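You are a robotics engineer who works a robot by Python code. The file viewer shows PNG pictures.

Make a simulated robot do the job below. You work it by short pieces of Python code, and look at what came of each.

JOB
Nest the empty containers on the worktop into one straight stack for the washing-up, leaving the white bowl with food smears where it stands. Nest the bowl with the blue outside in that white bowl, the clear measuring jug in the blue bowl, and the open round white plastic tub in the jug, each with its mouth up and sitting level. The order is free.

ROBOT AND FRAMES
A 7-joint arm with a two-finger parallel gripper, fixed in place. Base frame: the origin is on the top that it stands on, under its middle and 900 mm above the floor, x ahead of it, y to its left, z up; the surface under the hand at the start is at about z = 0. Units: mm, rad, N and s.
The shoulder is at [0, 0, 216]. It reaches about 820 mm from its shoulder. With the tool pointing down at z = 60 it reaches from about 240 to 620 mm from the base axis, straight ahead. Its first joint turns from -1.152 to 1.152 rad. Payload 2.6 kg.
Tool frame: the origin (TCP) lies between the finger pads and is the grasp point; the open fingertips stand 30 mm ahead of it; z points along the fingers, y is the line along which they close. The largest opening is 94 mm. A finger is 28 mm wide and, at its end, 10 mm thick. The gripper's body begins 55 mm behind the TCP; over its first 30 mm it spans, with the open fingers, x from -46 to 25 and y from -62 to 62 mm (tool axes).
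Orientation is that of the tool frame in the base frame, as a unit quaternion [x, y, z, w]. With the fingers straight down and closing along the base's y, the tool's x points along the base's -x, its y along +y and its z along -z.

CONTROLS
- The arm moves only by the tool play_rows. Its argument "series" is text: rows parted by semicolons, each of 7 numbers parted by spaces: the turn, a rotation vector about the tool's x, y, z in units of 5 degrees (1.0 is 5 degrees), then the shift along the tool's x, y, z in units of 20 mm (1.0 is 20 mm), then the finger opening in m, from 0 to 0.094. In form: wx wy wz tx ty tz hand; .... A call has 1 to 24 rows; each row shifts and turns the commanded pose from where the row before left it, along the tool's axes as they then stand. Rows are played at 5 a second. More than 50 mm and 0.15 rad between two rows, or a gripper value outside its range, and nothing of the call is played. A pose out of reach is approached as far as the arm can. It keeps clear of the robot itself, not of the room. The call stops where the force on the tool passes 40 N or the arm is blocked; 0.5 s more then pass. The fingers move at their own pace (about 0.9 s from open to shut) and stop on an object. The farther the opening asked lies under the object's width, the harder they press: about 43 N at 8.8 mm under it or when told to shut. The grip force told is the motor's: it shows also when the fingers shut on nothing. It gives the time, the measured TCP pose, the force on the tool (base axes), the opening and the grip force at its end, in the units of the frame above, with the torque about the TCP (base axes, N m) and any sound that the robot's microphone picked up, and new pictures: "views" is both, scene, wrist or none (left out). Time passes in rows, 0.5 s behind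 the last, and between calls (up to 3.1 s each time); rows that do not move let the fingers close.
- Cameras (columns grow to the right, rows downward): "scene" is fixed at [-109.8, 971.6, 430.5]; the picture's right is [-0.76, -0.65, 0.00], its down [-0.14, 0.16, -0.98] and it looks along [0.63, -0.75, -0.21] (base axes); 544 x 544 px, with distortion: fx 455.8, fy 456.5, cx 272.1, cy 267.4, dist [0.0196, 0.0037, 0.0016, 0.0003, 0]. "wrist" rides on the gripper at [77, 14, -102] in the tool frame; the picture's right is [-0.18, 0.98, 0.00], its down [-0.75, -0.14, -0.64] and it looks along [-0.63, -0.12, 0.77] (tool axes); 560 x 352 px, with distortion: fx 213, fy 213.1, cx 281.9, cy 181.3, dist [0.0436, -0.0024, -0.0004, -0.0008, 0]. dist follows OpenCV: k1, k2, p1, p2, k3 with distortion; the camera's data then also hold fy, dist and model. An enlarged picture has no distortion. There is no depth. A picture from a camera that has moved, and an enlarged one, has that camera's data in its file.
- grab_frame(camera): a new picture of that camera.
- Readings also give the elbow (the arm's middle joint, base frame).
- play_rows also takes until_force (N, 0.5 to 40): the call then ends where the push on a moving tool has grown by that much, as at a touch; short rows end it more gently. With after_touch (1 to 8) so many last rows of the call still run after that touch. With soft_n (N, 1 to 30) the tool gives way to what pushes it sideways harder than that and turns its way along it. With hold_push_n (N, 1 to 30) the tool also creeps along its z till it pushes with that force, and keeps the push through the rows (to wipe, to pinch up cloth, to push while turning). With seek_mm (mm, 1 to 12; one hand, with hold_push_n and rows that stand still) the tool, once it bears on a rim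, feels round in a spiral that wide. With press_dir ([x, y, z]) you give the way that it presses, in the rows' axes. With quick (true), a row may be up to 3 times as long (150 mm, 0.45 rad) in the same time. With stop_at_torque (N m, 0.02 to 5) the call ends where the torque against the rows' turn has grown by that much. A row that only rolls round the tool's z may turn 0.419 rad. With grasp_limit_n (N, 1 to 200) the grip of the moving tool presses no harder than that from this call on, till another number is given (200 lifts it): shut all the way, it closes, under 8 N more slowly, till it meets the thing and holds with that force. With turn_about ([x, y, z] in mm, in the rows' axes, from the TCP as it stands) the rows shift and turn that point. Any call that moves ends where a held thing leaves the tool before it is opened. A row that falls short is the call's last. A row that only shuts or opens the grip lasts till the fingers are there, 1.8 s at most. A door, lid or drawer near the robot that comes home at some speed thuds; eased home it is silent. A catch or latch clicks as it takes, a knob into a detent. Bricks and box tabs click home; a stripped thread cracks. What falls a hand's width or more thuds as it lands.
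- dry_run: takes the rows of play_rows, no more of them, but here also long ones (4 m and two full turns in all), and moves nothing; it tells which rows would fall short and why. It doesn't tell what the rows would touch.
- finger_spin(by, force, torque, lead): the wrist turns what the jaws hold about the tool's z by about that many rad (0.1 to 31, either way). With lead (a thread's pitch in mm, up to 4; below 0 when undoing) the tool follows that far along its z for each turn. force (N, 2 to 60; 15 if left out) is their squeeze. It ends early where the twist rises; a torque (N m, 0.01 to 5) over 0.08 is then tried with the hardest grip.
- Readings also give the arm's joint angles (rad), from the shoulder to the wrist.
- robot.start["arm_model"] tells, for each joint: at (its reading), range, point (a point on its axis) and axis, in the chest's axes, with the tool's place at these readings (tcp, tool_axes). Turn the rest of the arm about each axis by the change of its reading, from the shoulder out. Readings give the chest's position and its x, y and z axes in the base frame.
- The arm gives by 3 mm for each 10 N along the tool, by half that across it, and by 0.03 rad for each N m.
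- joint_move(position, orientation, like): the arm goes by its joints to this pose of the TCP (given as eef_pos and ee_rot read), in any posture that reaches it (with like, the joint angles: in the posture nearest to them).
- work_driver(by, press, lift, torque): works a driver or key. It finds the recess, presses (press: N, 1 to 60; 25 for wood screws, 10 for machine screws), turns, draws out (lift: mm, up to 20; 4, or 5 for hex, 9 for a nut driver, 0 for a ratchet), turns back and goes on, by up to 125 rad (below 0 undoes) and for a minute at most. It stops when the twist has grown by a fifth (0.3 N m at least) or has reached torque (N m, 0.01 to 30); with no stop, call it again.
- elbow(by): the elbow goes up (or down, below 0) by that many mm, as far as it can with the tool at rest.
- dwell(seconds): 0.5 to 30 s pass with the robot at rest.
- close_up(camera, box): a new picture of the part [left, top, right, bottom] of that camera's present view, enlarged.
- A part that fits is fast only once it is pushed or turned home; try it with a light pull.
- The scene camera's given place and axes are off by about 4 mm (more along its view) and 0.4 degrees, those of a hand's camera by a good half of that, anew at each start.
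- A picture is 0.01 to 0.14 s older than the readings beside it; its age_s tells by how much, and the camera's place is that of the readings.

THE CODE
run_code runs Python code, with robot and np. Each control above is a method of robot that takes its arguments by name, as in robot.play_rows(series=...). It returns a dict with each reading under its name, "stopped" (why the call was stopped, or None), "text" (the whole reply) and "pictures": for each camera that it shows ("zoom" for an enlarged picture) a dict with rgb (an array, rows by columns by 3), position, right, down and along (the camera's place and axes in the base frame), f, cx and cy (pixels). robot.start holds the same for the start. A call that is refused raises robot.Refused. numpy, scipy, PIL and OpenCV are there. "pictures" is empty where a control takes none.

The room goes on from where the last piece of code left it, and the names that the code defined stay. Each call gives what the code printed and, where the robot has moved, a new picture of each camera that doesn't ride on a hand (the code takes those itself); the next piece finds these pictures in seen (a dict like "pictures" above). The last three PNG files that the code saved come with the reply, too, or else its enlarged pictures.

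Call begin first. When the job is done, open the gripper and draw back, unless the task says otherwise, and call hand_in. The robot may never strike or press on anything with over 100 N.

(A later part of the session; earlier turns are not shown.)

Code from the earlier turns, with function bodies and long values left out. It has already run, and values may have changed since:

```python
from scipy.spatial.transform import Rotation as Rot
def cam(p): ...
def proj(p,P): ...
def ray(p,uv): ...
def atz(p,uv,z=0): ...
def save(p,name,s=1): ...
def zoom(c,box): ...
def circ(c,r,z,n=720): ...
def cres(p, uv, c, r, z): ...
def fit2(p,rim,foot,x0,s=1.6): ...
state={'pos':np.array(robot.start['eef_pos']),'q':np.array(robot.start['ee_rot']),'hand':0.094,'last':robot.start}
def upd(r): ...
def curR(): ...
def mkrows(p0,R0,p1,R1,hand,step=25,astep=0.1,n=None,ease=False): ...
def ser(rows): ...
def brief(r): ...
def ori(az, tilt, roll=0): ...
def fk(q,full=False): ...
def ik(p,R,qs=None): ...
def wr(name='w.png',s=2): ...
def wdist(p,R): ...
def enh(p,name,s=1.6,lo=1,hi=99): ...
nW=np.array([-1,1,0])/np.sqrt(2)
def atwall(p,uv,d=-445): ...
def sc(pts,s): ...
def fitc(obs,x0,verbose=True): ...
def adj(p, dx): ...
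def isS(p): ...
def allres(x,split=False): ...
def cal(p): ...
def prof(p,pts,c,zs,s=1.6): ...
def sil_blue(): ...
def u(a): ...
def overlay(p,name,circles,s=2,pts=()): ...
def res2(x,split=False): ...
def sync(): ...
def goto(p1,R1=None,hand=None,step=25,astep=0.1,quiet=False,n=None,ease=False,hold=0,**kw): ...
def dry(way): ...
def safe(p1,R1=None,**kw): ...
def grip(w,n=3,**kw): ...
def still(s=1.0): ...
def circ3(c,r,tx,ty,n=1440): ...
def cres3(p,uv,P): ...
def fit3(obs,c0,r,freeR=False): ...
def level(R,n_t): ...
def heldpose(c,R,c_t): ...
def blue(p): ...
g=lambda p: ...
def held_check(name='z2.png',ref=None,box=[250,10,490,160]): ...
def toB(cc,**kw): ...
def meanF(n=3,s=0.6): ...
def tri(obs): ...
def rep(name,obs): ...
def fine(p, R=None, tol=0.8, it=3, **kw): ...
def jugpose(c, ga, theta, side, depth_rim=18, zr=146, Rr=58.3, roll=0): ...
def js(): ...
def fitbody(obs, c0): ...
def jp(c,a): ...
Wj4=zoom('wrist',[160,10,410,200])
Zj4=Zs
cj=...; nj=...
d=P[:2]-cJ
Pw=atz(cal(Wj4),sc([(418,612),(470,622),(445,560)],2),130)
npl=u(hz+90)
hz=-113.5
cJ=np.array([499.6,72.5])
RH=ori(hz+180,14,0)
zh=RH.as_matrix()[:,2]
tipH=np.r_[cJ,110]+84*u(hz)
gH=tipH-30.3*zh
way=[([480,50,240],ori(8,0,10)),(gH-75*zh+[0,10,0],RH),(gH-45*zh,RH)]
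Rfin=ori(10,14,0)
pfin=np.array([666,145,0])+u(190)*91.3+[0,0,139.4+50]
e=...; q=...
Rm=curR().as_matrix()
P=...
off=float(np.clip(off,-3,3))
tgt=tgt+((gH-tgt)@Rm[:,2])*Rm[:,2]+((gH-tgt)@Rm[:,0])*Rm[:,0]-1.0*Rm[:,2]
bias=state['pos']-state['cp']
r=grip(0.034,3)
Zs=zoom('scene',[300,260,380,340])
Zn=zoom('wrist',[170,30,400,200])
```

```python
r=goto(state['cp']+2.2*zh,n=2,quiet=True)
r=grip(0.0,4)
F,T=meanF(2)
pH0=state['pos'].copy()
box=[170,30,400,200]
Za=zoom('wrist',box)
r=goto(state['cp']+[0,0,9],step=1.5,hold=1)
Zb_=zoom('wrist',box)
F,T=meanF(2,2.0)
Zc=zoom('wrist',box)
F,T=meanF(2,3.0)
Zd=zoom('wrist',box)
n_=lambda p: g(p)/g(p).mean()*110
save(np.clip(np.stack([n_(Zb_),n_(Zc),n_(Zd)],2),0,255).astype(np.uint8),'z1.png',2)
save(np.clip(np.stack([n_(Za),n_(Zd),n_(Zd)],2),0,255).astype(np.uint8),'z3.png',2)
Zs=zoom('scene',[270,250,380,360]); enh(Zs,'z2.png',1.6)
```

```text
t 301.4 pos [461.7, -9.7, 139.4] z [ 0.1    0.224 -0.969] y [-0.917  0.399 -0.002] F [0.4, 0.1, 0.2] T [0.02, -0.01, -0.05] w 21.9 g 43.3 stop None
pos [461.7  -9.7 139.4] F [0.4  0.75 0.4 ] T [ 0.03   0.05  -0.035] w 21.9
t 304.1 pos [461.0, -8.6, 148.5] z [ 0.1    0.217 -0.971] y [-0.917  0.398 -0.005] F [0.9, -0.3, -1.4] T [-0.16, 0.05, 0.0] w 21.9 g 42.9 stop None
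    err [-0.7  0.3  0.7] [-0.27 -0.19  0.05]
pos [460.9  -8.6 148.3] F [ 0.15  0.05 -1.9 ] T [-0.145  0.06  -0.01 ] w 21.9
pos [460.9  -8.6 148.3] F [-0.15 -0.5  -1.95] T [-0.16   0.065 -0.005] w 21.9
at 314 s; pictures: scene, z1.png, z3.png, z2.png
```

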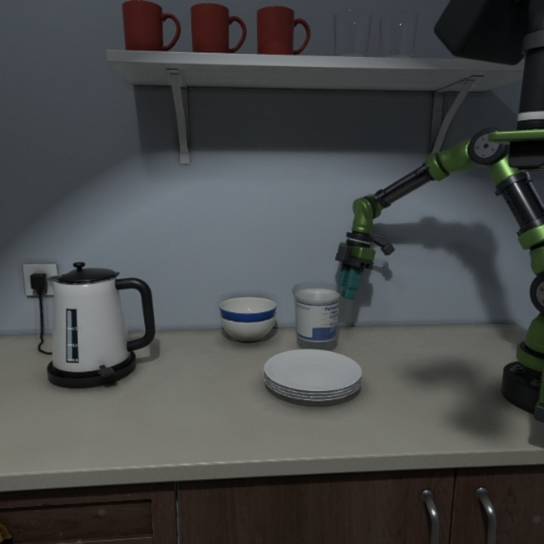

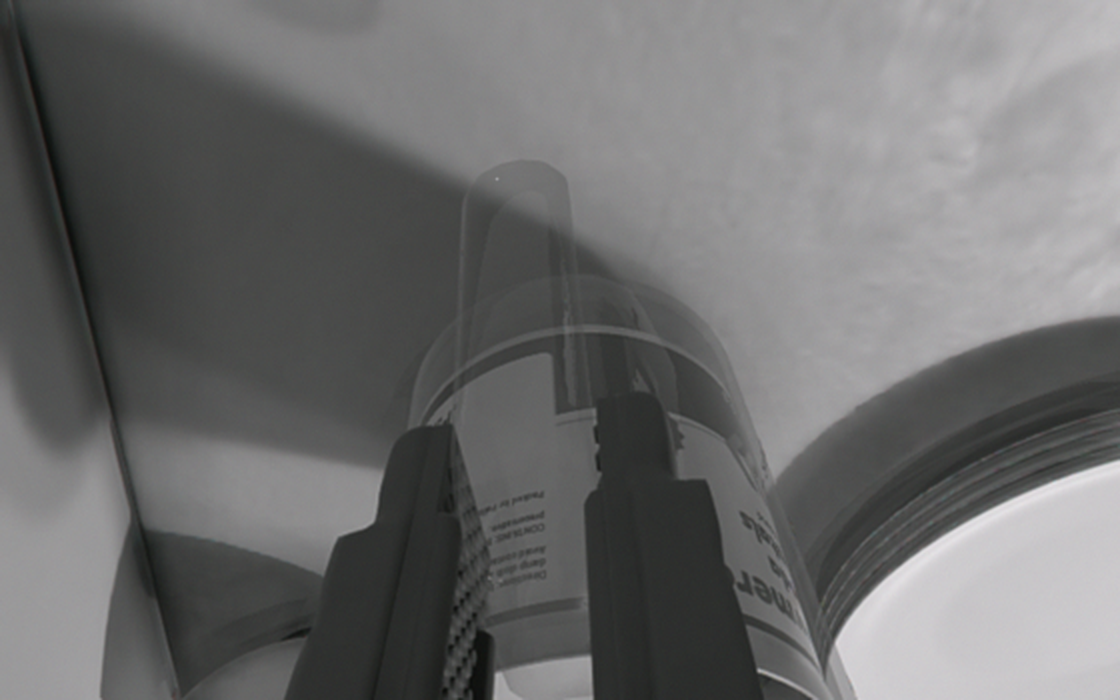

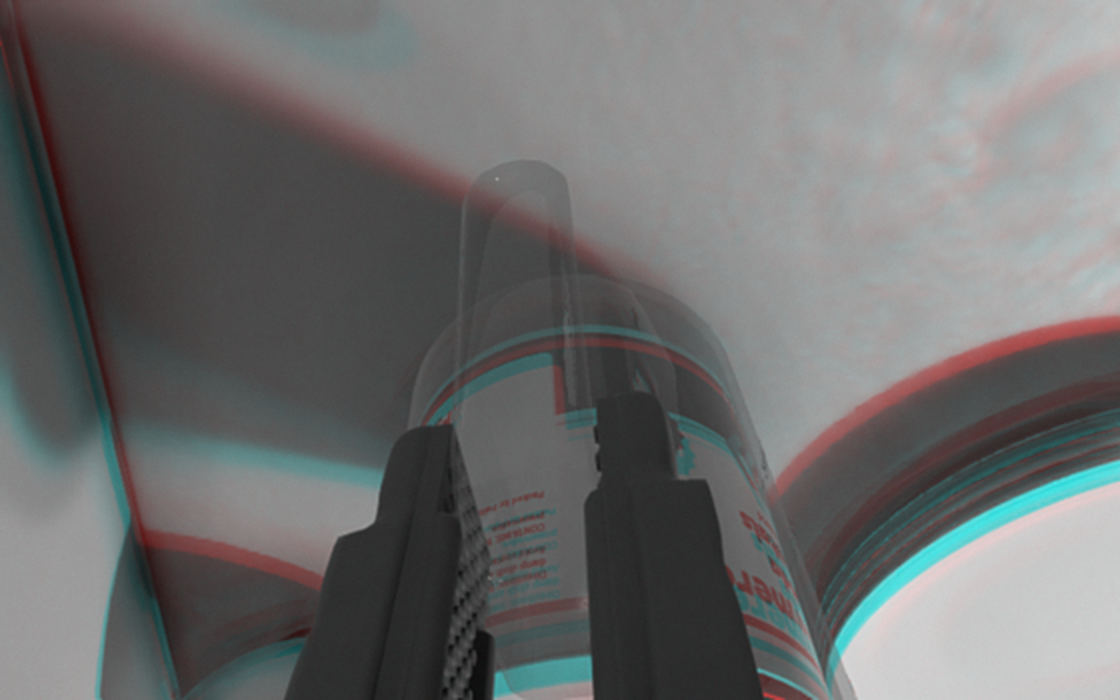

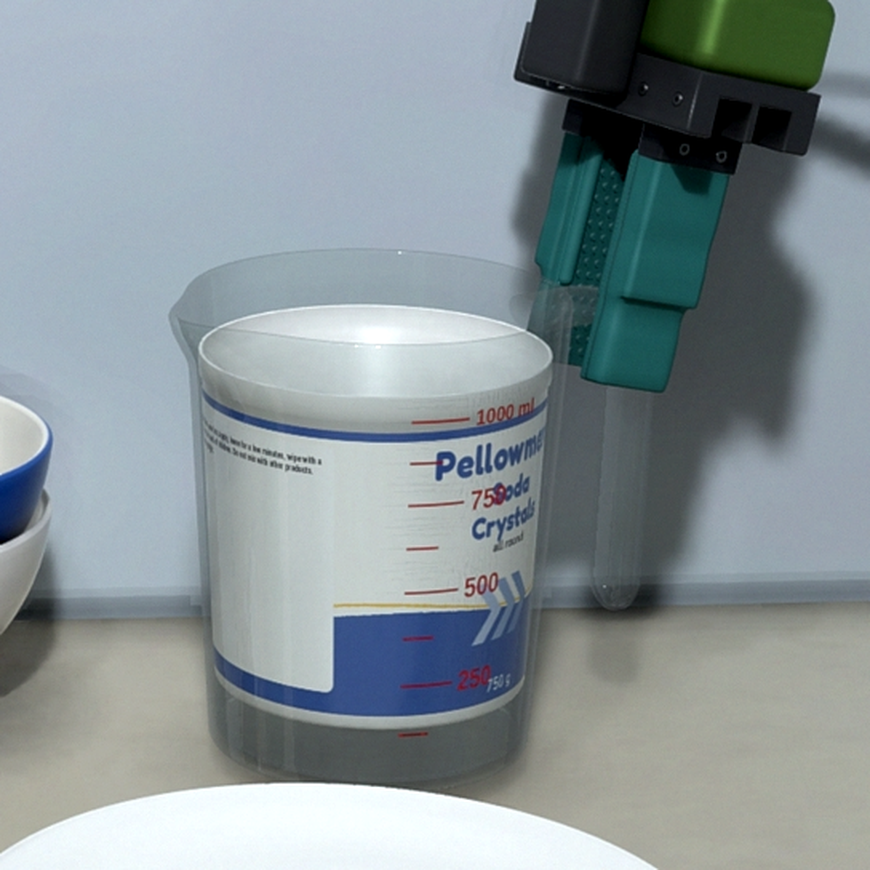

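```python
Rm_=ori(45,14,0)
pmid=np.array([505,95,0])+91.3*u(225)+[0,0,139.4+60]
r=safe(state['cp']+[0,5,30],n=10,ease=True); assert not r['stopped']
r=safe(pmid,Rm_,n=18,ease=True); js(); assert not r['stopped']
r=still(0.8)
Zn=zoom('wrist',[200,60,380,190]); enh(Zn,'z1.png',2)
Zs=zoom('scene',[255,235,365,345]); enh(Zs,'z2.png',1.6)
held_check('z3.png',ref=Zd,box=box)
```

```text
t 316.5 pos [462.2, -5.6, 177.7] z [ 0.101  0.218 -0.971] y [-0.917  0.4   -0.006] F [-0.3, -0.5, -2.3] T [-0.14, 0.08, -0.03] w 21.9 g 43.3 stop None
    err [ 0.5 -1.7 -0.1] [-0.2  -0.28 -0.06]
t 320.5 pos [440.5, 29.4, 200.4] z [ 0.172  0.17  -0.97 ] y [-0.707  0.707 -0.002] F [1.1, -0.5, -1.6] T [-0.11, 0.14, -0.01] w 21.9 g 42.2 stop None
    err [ 0.1 -1.   1. ] [-0.05 -0.07  0.01]
   q [0.202, 0.297, 0.232, 1.733, -0.175, 1.108, -1.136] elbow [117.3, -17.7, 504.5]
t 321.3 pos [440.6, 29.4, 200.2] z [ 0.172  0.17  -0.97 ] y [-0.707  0.707 -0.002] F [-0.8, 0.9, -1.6] T [-0.08, 0.12, 0.02] w 21.9 g 43.0 stop None
at 321 s; pictures: scene, z1.png, z2.png, z3.png
```

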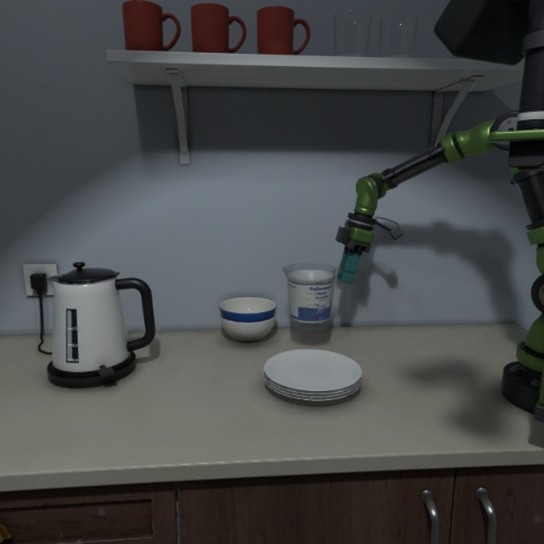

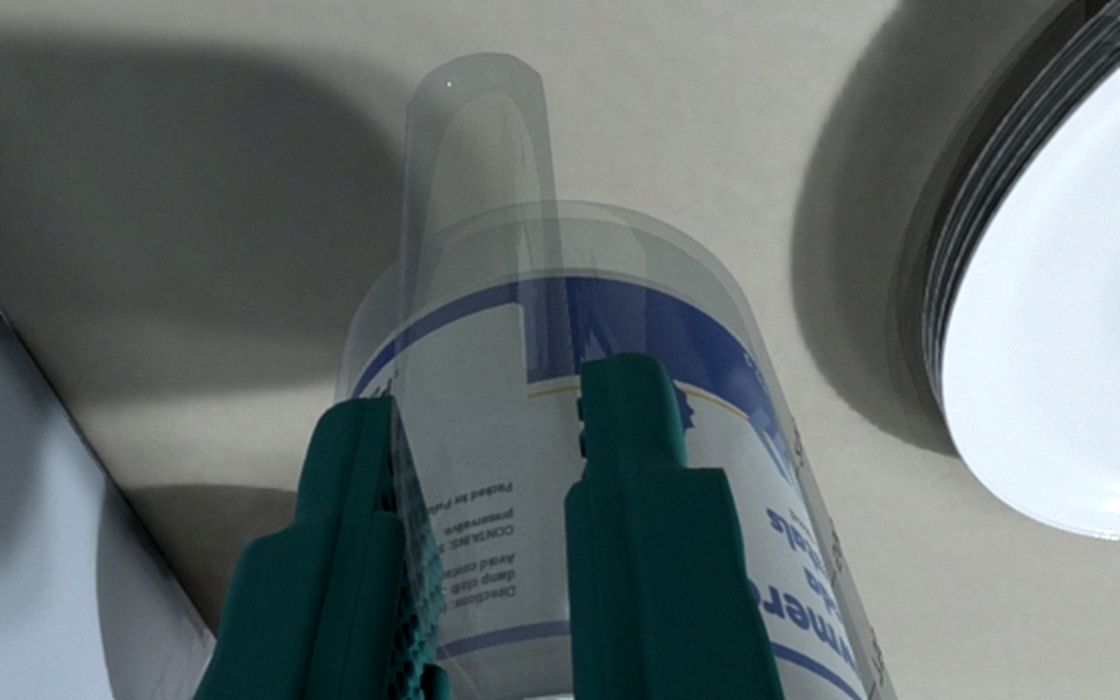

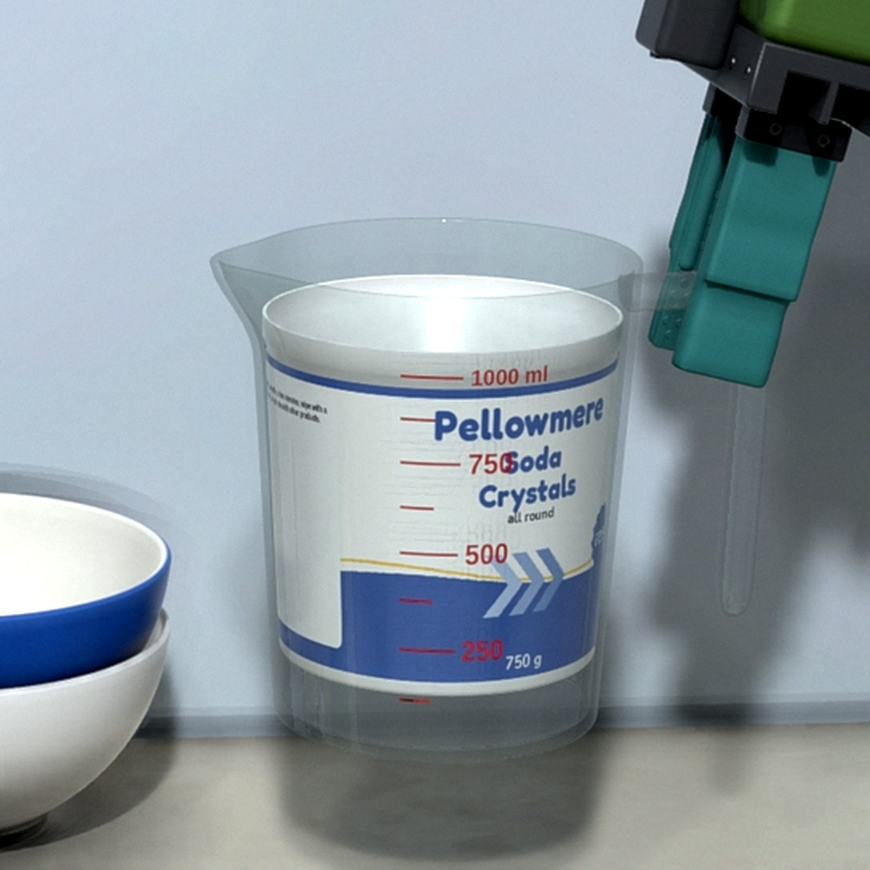

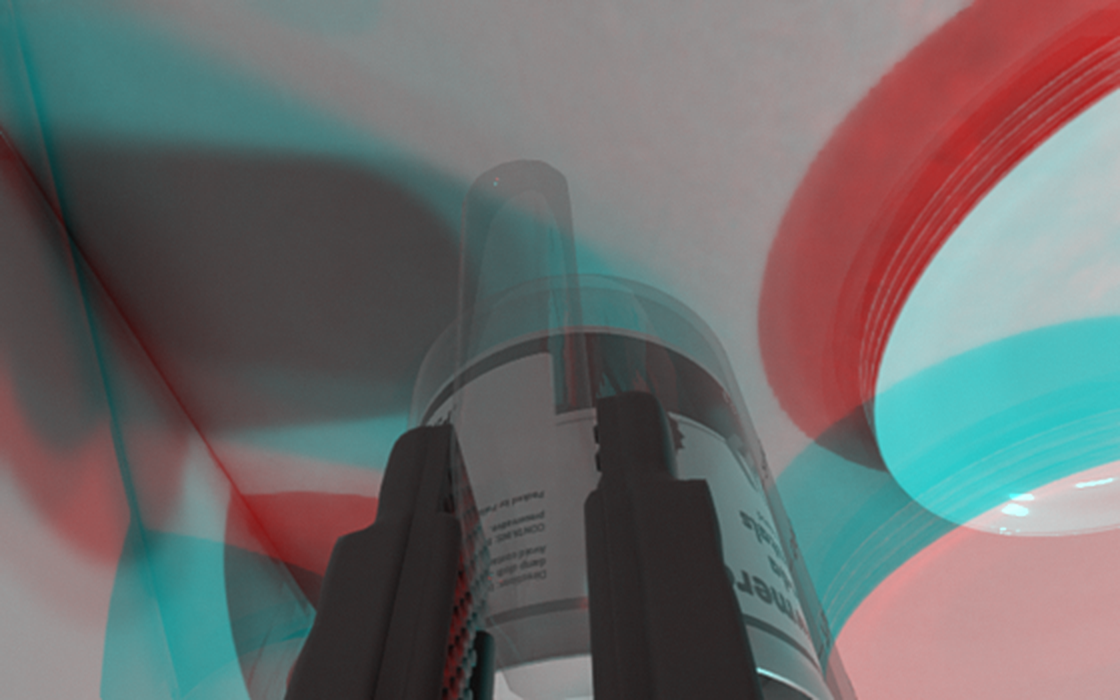

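```python
wpts=sc([(352,320),(385,268),(440,226),(500,205),(565,200),(630,210),(690,238),(735,282)],2)
c,n=fitbody([(Zs,sc([(340,224),(443,219),(540,225),(610,240),(642,264),(600,285),(520,296),(430,297),(350,290)],1.6),59,145.8),
             (Zs,sc([(282,718),(320,743),(380,756),(440,760),(510,754),(570,738),(597,717)],1.6),50.5,2),(Zn,wpts,50.5,2)],[505,95,60])
cJ_t=curR().inv().apply(c-state['pos']); nJ_t=curR().inv().apply(n); print(cJ_t,nJ_t)
print('expected from standing pose',Rot.from_quat(state['last']['ee_rot']).inv().apply([0,0,1]), RH.inv().apply(np.r_[cJ,0]-pH0))
Zn_ref=Zn
cBs=np.array([666.0,144.8])
def jp2(c,a):
    R_=level(ori(a,14,0),nJ_t); return heldpose(c,R_,cJ_t),R_
way=[jp2([520,115,108],35),jp2(np.r_[cBs,108]+8*nW,22)]
print(dry(way+[jp2(np.r_[cBs,45],22)])['text'],[wdist(*w) for w in way])
for p_,R_ in way:
    r=safe(p_,R_,n=20,ease=True); js(); assert not r['stopped']
r=still(0.8)
cnow=state['pos']+curR().apply(cJ_t); print(cnow,curR().apply(nJ_t))
Zn=zoom('wrist',[200,60,380,190]); overlay(Zn,'z1.png',[(cBs,72.8,91.6),(cnow[:2],50.5,cnow[2]+2)],2)
Zs=zoom('scene',[190,230,310,350]); overlay(Zs,'z2.png',[(cBs,72.8,91.6),(cnow[:2],50.5,cnow[2]+2),(cnow[:2],59,cnow[2]+145.8)],1.6)
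```

```text
base [505.4  94.7  59.2] normal [-0.004 -0.006  1.   ] tilt 0.42 rms 0.38
[-55.11631783   0.55632276 159.0947839 ] [-0.23522228 -0.00337815 -0.97193573]
expected from standing pose [-0.24215986 -0.00151574 -0.97023518] [-54.08292947  -1.97940335 157.15192872]
every row is in reach [467.6, 587.3]
t 325.7 pos [445.1, 61.3, 249.8] z [ 0.196  0.132 -0.972] y [-0.572  0.82  -0.004] F [0.2, 0.1, -2.6] T [-0.08, 0.12, 0.01] w 21.9 g 43.4 stop None
    err [-0.4 -1.4  0.1] [ 0.03 -0.05 -0.09]
   q [0.094, 0.257, 0.216, 1.62, -0.283, 1.25, -0.873] elbow [104.7, -4.6, 510.6]
t 330.0 pos [578.2, 115.0, 249.9] z [ 0.226  0.088 -0.97 ] y [-0.372  0.928 -0.002] F [0.3, -0.5, -1.1] T [-0.05, 0.14, 0.03] w 21.9 g 43.1 stop None
    err [ 2.2 -1.3  0.2] [ 0.21 -0.35 -0.19]
   q [-0.124, 0.749, 0.126, 0.85, -0.506, 1.557, -0.625] elbow [227.6, 33.4, 423.3]
t 330.8 pos [578.1, 114.9, 250.0] z [ 0.226  0.088 -0.97 ] y [-0.372  0.928 -0.002] F [-0.2, -0.2, -2.4] T [-0.06, 0.14, -0.01] w 21.9 g 42.9 stop None
[663.4124104  149.30573618 108.97763936] [-0.0061105  -0.00369508  0.9999745 ]
at 331 s; pictures: scene, z1.png, z2.png
```

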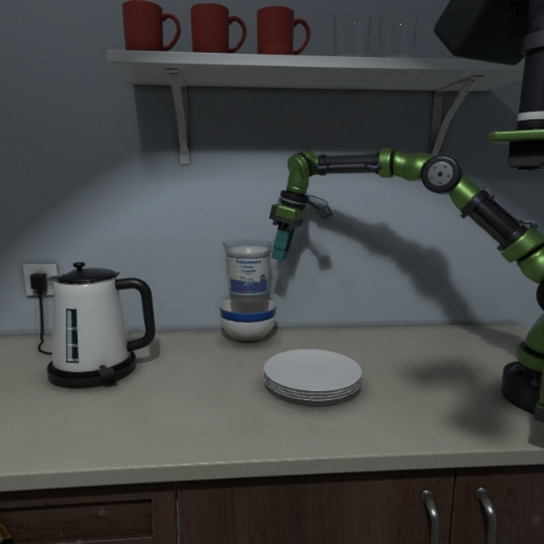

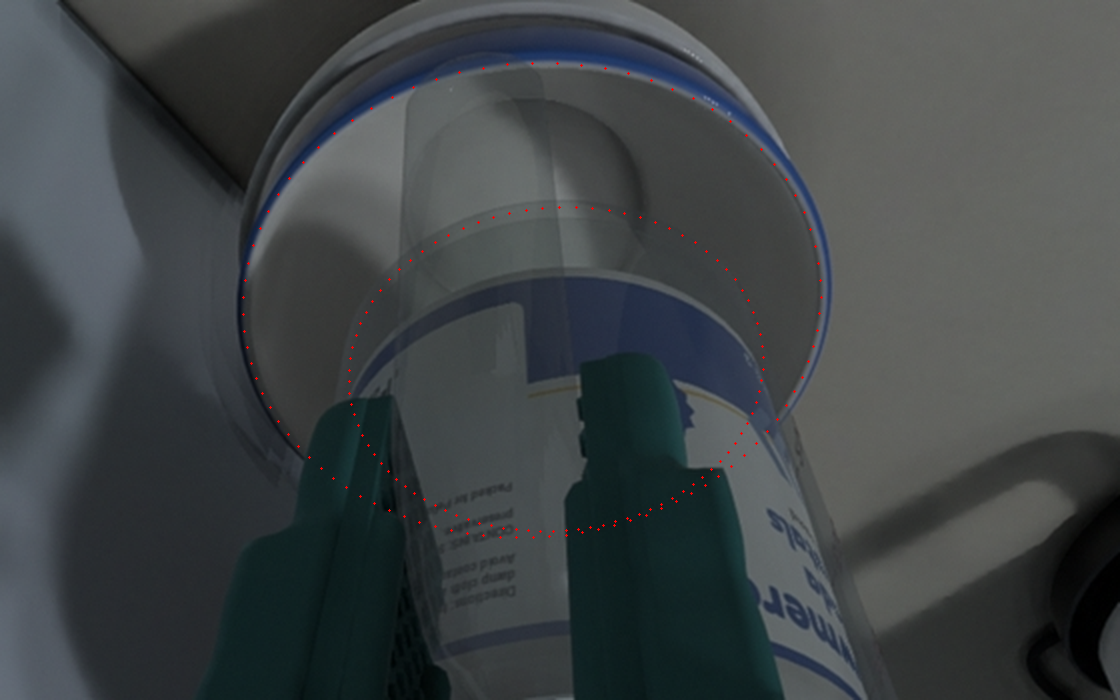

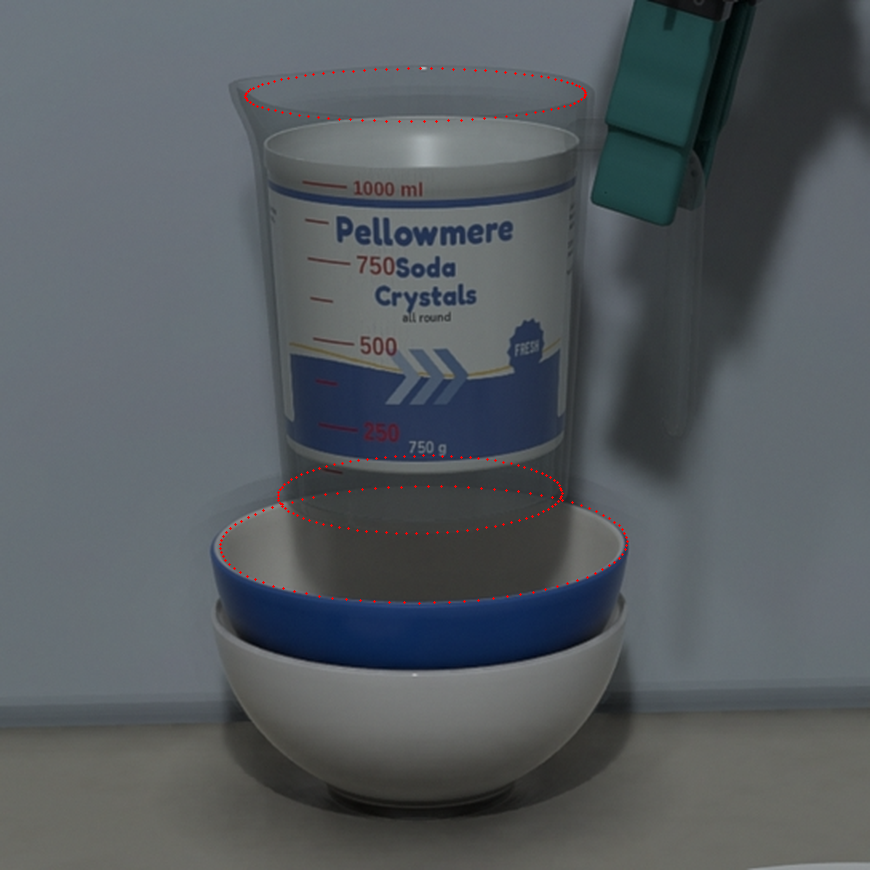

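```python
cb,nb=fit3([(Zs,sc([(215,548),(240,520),(275,503),(590,510),(625,543),(590,578),(510,596),(420,602),(330,596),(250,577)],1.6)),
            (Zn,sc([(245,300),(265,218),(330,135),(420,83),(540,62),(650,78),(740,128),(800,200),(827,285),(815,360),(262,400)],2))],[666,145,91.6],72.8)
c,n=fitbody([(Zs,sc([(423,68),(520,74),(592,92),(540,112),(320,113)],1.6),59,145.8),
             (Zs,sc([(281,497),(570,497),(425,533),(350,527),(500,527)],1.6),50.5,2),(Zn,wpts,50.5,2)],cnow)
d=np.r_[(cb-c)[:2],0]; print(d)
r=goto(state['cp']+d,n=4,quiet=True)
r=goto(state['cp']+[0,0,-36],step=3,until_force=2.0)
r=still(0.8)
cnow=state['pos']+curR().apply(cJ_t); print(cnow,curR().apply(nJ_t))
Zn=zoom('wrist',[190,50,390,195]); enh(Zn,'z1.png',2)
Zs=zoom('scene',[203,250,295,342]); enh(Zs,'z2.png',1.6)
```

```text
centre [665.9 145.3  92. ] R 72.8 normal [-0.01  -0.008  1.   ] tilt 0.72 rms 0.59
base [662.1 147.5 108.8] normal [ 0.001 -0.01   1.   ] tilt 0.57 rms 0.45
[ 3.78612108 -2.14398097  0.        ]
t 334.7 pos [579.1, 112.1, 214.0] z [ 0.22   0.085 -0.972] y [-0.371  0.928 -0.003] F [-0.6, 0.2, -2.7] T [-0.04, 0.13, 0.04] w 21.9 g 43.2 stop None
    err [-0.7 -2.1  0.3] [ 0.04 -0.04 -0.19]
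t 335.5 pos [579.1, 111.9, 214.0] z [ 0.219  0.083 -0.972] y [-0.371  0.928 -0.005] F [-0.2, -0.3, -2.3] T [-0.06, 0.13, 0.0] w 21.9 g 42.9 stop None
[663.42639505 145.51601487  72.1962945 ] [9.34787221e-04 1.70785084e-03 9.99998105e-01]
at 336 s; pictures: scene, z1.png, z2.png
```

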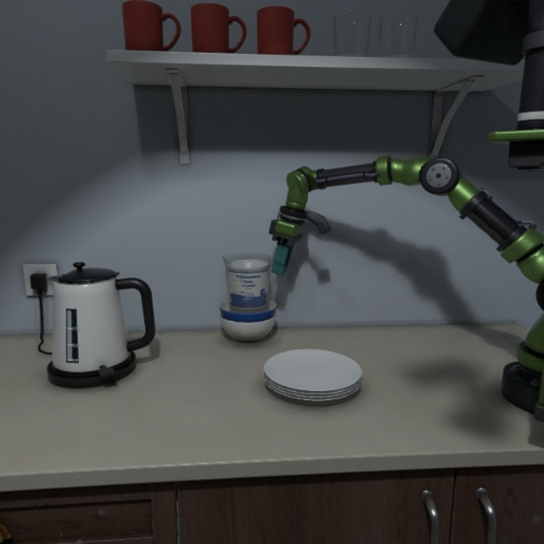

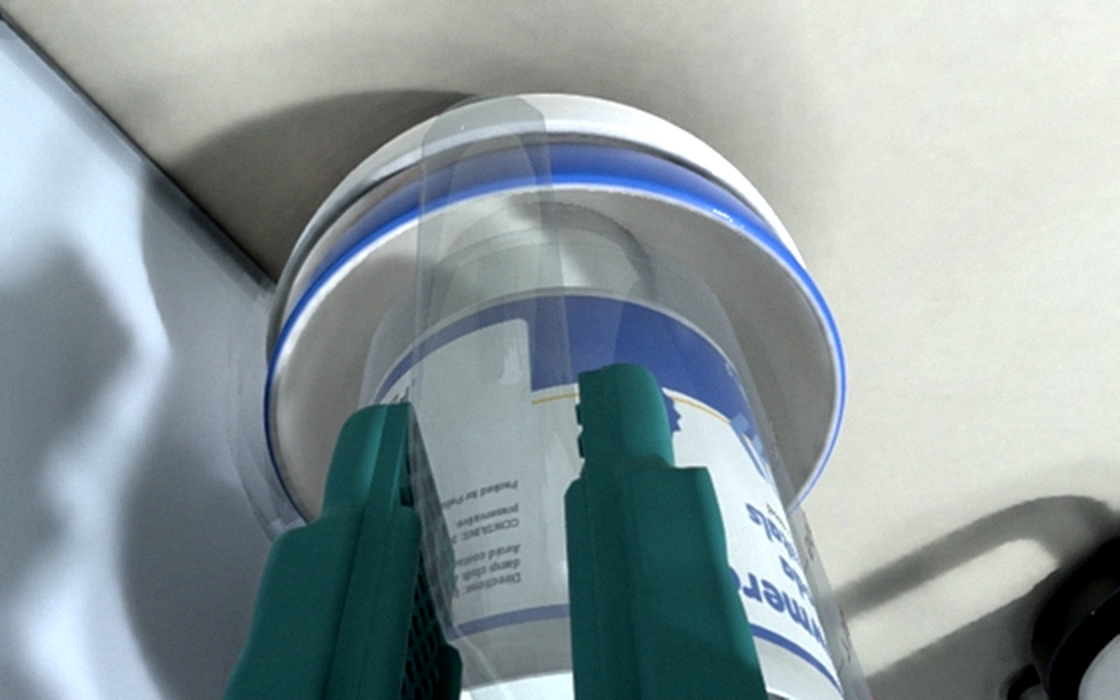

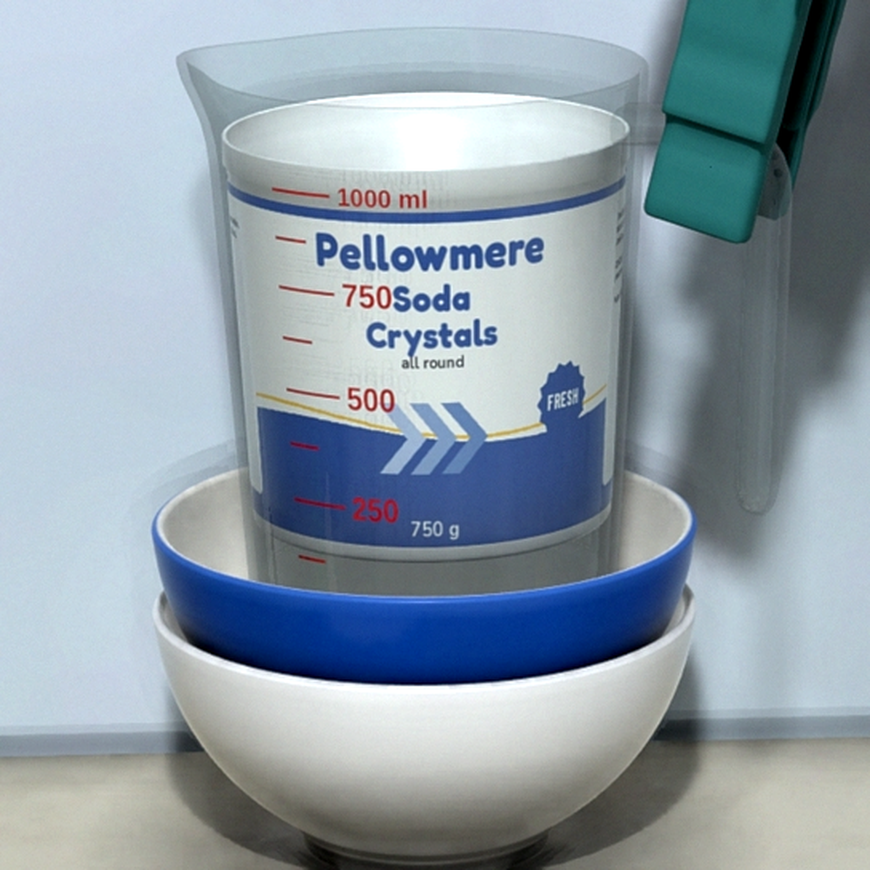

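```python
tg=state['pos']+[2.4,0.3,-8]
r=goto(state['cp']+[2.4,0.3,-8],n=6,until_force=1.8,quiet=True)
print(state['pos']-tg)
Fb,Tb=meanF(5,0.5)
r=goto(state['cp']+[0,0,-22],step=1.0,until_force=1.8)
F,T=meanF(5,0.5)
cnow=state['pos']+curR().apply(cJ_t); print(cnow,curR().apply(nJ_t), F-Fb,T-Tb)
Zn=zoom('wrist',[190,50,390,195]); enh(Zn,'z1.png',2)
Zs=zoom('scene',[203,250,295,342]); enh(Zs,'z2.png',1.6)
```

```text
[0.9 0.6 0.5]
pos [582.4 112.8 206.2] F [-0.2  -0.2  -1.62] T [-0.046  0.142  0.004] w 21.9
t 344.2 pos [584.1, 114.0, 187.6] z [ 0.219  0.083 -0.972] y [-0.371  0.928 -0.005] F [0.5, 0.2, -2.5] T [-0.08, 0.13, 0.02] w 21.9 g 43.3 stop stopped in row 21: the force on the tool changed by as much as was asked; the commanded pose now lies on the row's line, as far along as the tool got
    err [ 1.9 -0.5  3.9] [-0.1   0.05 -0.2 ]
pos [584.1 114.1 187.7] F [ 0.08  0.04 -1.98] T [-0.068  0.154  0.008] w 21.9
[668.64294861 148.06182926  46.10779596] [-6.39376974e-04 -6.18208849e-04  9.99999605e-01] [ 0.28  0.24 -0.36] [-0.022  0.012  0.004]
at 347 s; pictures: scene, z1.png, z2.png
```

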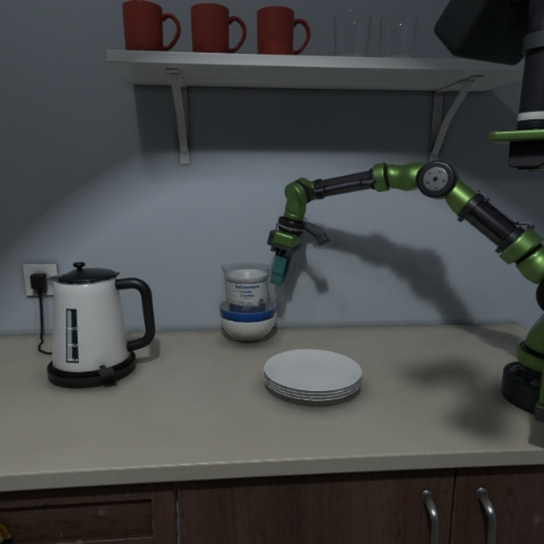

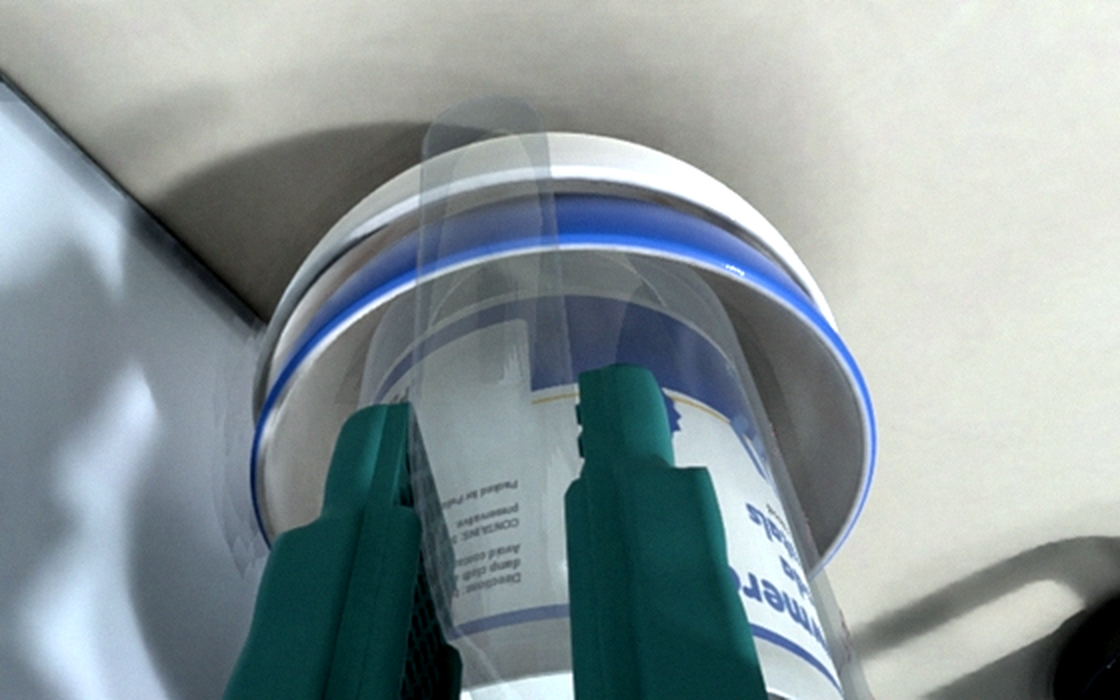

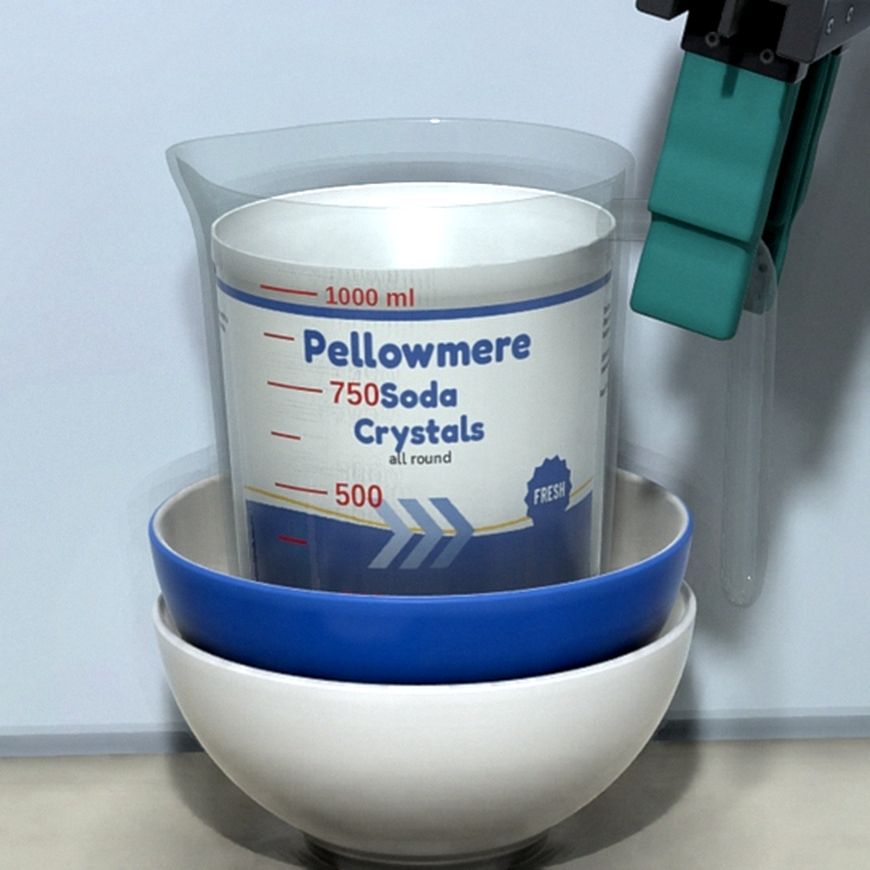

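```python
cb,nb=fit3([(Zs,sc([(153,528),(175,497),(220,477),(625,474),(670,497),(688,523),(660,555),(590,579),(500,592),(420,595),(330,592),(240,579),(180,557)],1.6)),
            (Zn,sc([(259,480),(275,410),(330,333),(420,276),(560,244),(680,256),(770,296),(840,360),(870,440),(858,510),(830,560),(266,535)],2))],[666,145,91.6],72.8)
print(cb-nb*68)
cw,nw=fit3([(Zs,sc([(156,610),(180,641),(250,668),(340,681),(430,684),(520,679),(600,665),(670,636),(692,605)],1.6)),
            (Zn,sc([(258,400),(280,315),(340,242),(430,195),(550,172),(660,184),(750,230),(815,300)],2))],[666,145,66],73.5)
c,n=fitbody([(Zs,sc([(433,119),(340,123),(540,124),(600,136),(635,160),(590,187),(500,203),(420,207),(330,204)],1.6),59,145.8),
             (Zn,sc([(378,320),(405,290),(690,272),(728,305)],2),50.5,2)],cnow)
```

```text
centre [667.4 145.6  90.9] R 72.9 normal [-0.001 -0.015  1.   ] tilt 0.85 rms 0.72
[667.46641853 146.57719111  22.95037406]
centre [667.7 142.9  64.5] R 73.5 normal [ 0.026 -0.029  0.999] tilt 2.21 rms 0.84
base [667.6 144.6  45.7] normal [0.01  0.003 1.   ] tilt 0.58 rms 0.48
at 347 s; pictures: none, as the robot has not moved
```

```python
r=goto(state['cp']+[-1.2,-1.0,0],n=2,quiet=True)
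F,T=meanF(4,0.5)
for i in range(8):
    r=goto(state['cp']+[0,0,-0.8],n=2,quiet=True)
    F,T=meanF(4,0.5)
    if F[2]>-0.5 or np.hypot(F[0],F[1])>1.2: break
cnow=state['pos']+curR().apply(cJ_t); print(cnow,curR().apply(nJ_t))
Zn=zoom('wrist',[190,50,390,195]); enh(Zn,'z1.png',2)
Zs=zoom('scene',[203,250,295,342]); enh(Zs,'z2.png',1.6)
```

```text
pos [583.1 112.2 188.2] F [ 0.25 -0.08 -1.35] T [-0.02   0.09  -0.018] w 21.9
pos [583.  112.2 187.8] F [ 0.4   0.6  -0.85] T [-0.018  0.042 -0.022] w 21.9
pos [583.3 111.6 186.9] F [ 0.32  0.1  -0.6 ] T [-0.022  0.012  0.002] w 21.9
pos [583.6 112.  185.2] F [0.1  0.27 0.98] T [ 0.03  -0.09  -0.005] w 21.9
[669.24967567 146.15983812  44.32236953] [-0.00843504 -0.00212057  0.99996218]
at 357 s; pictures: scene, z1.png, z2.png
```

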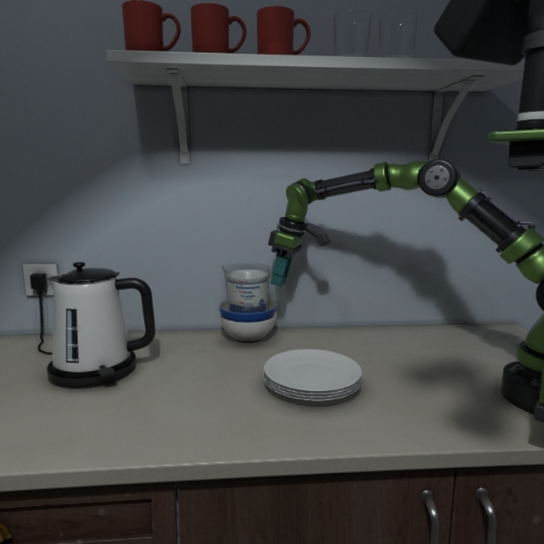

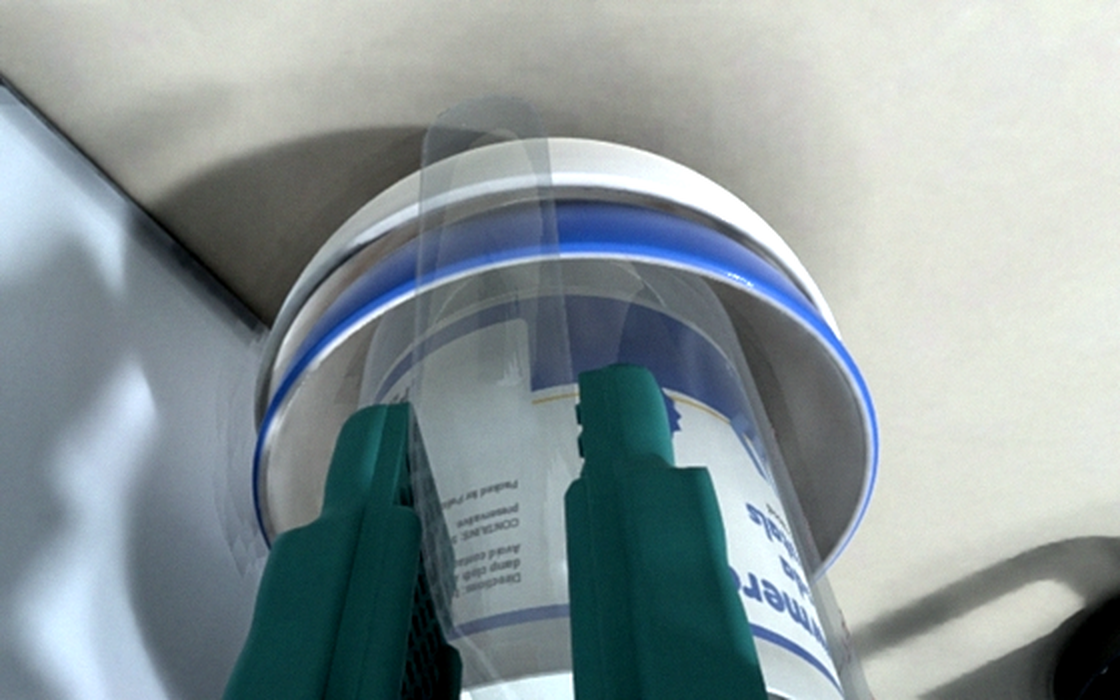

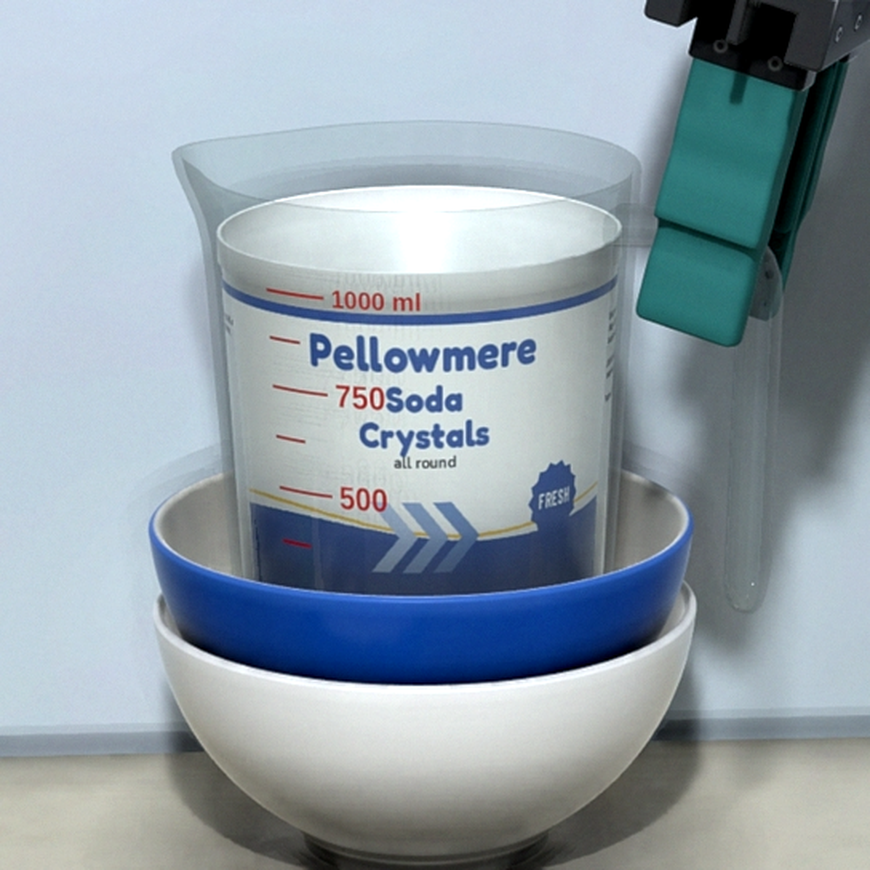

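```python
r=goto(state['cp']+[0,0,0.5],n=1,quiet=True)
r=grip(0.045,4)
r=still(1.5)
zt=state['cR'].as_matrix()[:,2]
r=safe(state['cp']-50*zt,step=4,until_force=2.0)
r=still(2.0)
Zn=zoom('wrist',[170,40,400,195]); enh(Zn,'z1.png',2)
Zs=zoom('scene',[203,254,295,346]); enh(Zs,'z2.png',1.6)
```

```text
t 358.8 pos [583.9, 112.2, 185.3] z [ 0.221  0.081 -0.972] y [-0.373  0.928 -0.007] F [0.4, 0.2, 0.1] T [-0.01, 0.01, 0.03] w 44.5 g 0.0 stop None
t 360.3 pos [583.9, 112.2, 185.3] z [ 0.221  0.081 -0.972] y [-0.373  0.928 -0.007] F [-1.2, -0.1, 0.8] T [0.01, 0.0, 0.01] w 44.5 g 0.1 stop None
t 363.3 pos [571.4, 107.1, 233.3] z [ 0.221  0.081 -0.972] y [-0.373  0.928 -0.007] F [0.6, 0.1, 0.8] T [0.03, -0.06, 0.0] w 44.5 g 0.0 stop None
    err [-0.6 -1.8 -1. ] [-0.1  -0.14  0.1 ]
t 365.3 pos [571.5, 107.0, 233.1] z [ 0.221  0.081 -0.972] y [-0.373  0.928 -0.007] F [0.2, -0.5, -0.1] T [0.01, 0.0, 0.01] w 44.5 g 0.0 stop None
at 365 s; pictures: scene, z1.png, z2.png
```

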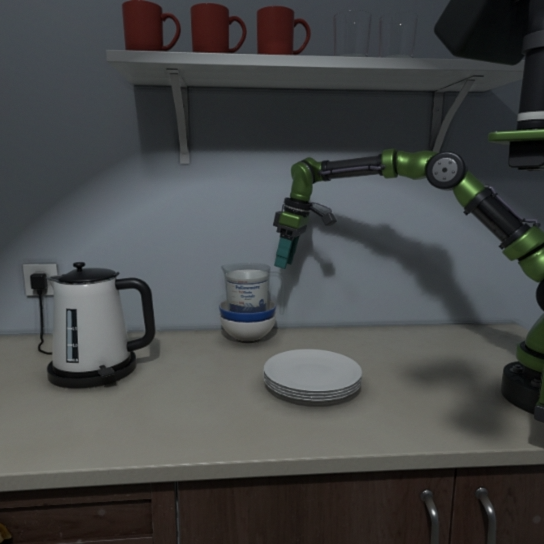

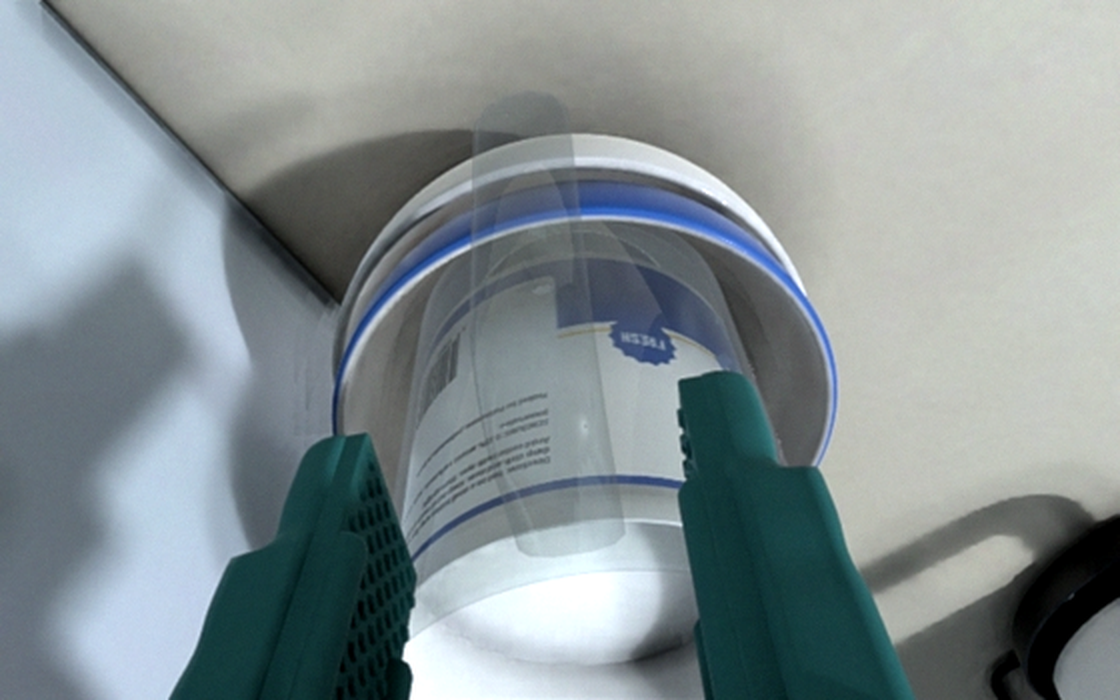

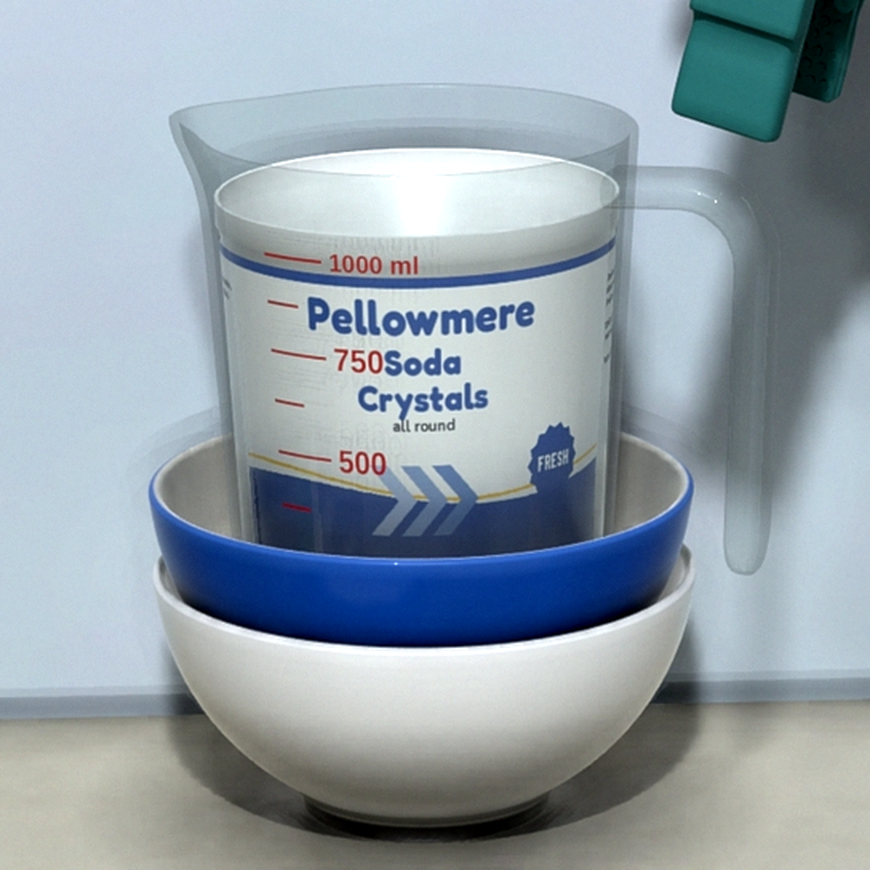

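```python
Zs_a=Zs
r=safe([520,85,250],ori(22,16,0),step=12)
r=safe([500,50,215],ori(30,32,0),step=12,astep=0.06,hand=0.094); js()
r=still(15)
Zn=zoom('wrist',[170,10,400,200]); enh(Zn,'z1.png',2)
Zs=zoom('scene',[203,254,295,346]); enh(Zs,'z2.png',1.6)
save(np.clip(np.stack([n_(Zs_a),n_(Zs),n_(Zs)],2),0,255).astype(np.uint8),'z3.png',1.6)
```

```text
t 366.7 pos [519.9, 84.4, 248.2] z [ 0.264  0.107 -0.959] y [-0.371  0.929  0.002] F [0.2, -0.5, -0.4] T [0.03, -0.01, 0.01] w 44.5 g 0.0 stop None
    err [-0.1 -0.6 -1.8] [ 0.29 -0.45 -0.21]
t 368.3 pos [502.0, 49.2, 213.6] z [ 0.458  0.268 -0.848] y [-0.501  0.865  0.003] F [-0.9, 0.0, -0.6] T [0.02, 0.0, 0.0] w 94.0 g 0.1 stop None
    err [ 2.  -0.8 -1.4] [0.17 0.06 0.09]
   q [0.276, 0.326, 0.321, 1.744, 0.112, 0.714, -0.906] elbow [120.4, -26.5, 502.3]
t 383.3 pos [502.0, 49.2, 213.6] z [ 0.458  0.267 -0.848] y [-0.499  0.866  0.004] F [-0.4, 0.3, 0.2] T [-0.01, -0.01, 0.0] w 94.0 g 0.0 stop None
at 383 s; pictures: scene, z1.png, z2.png, z3.png
```

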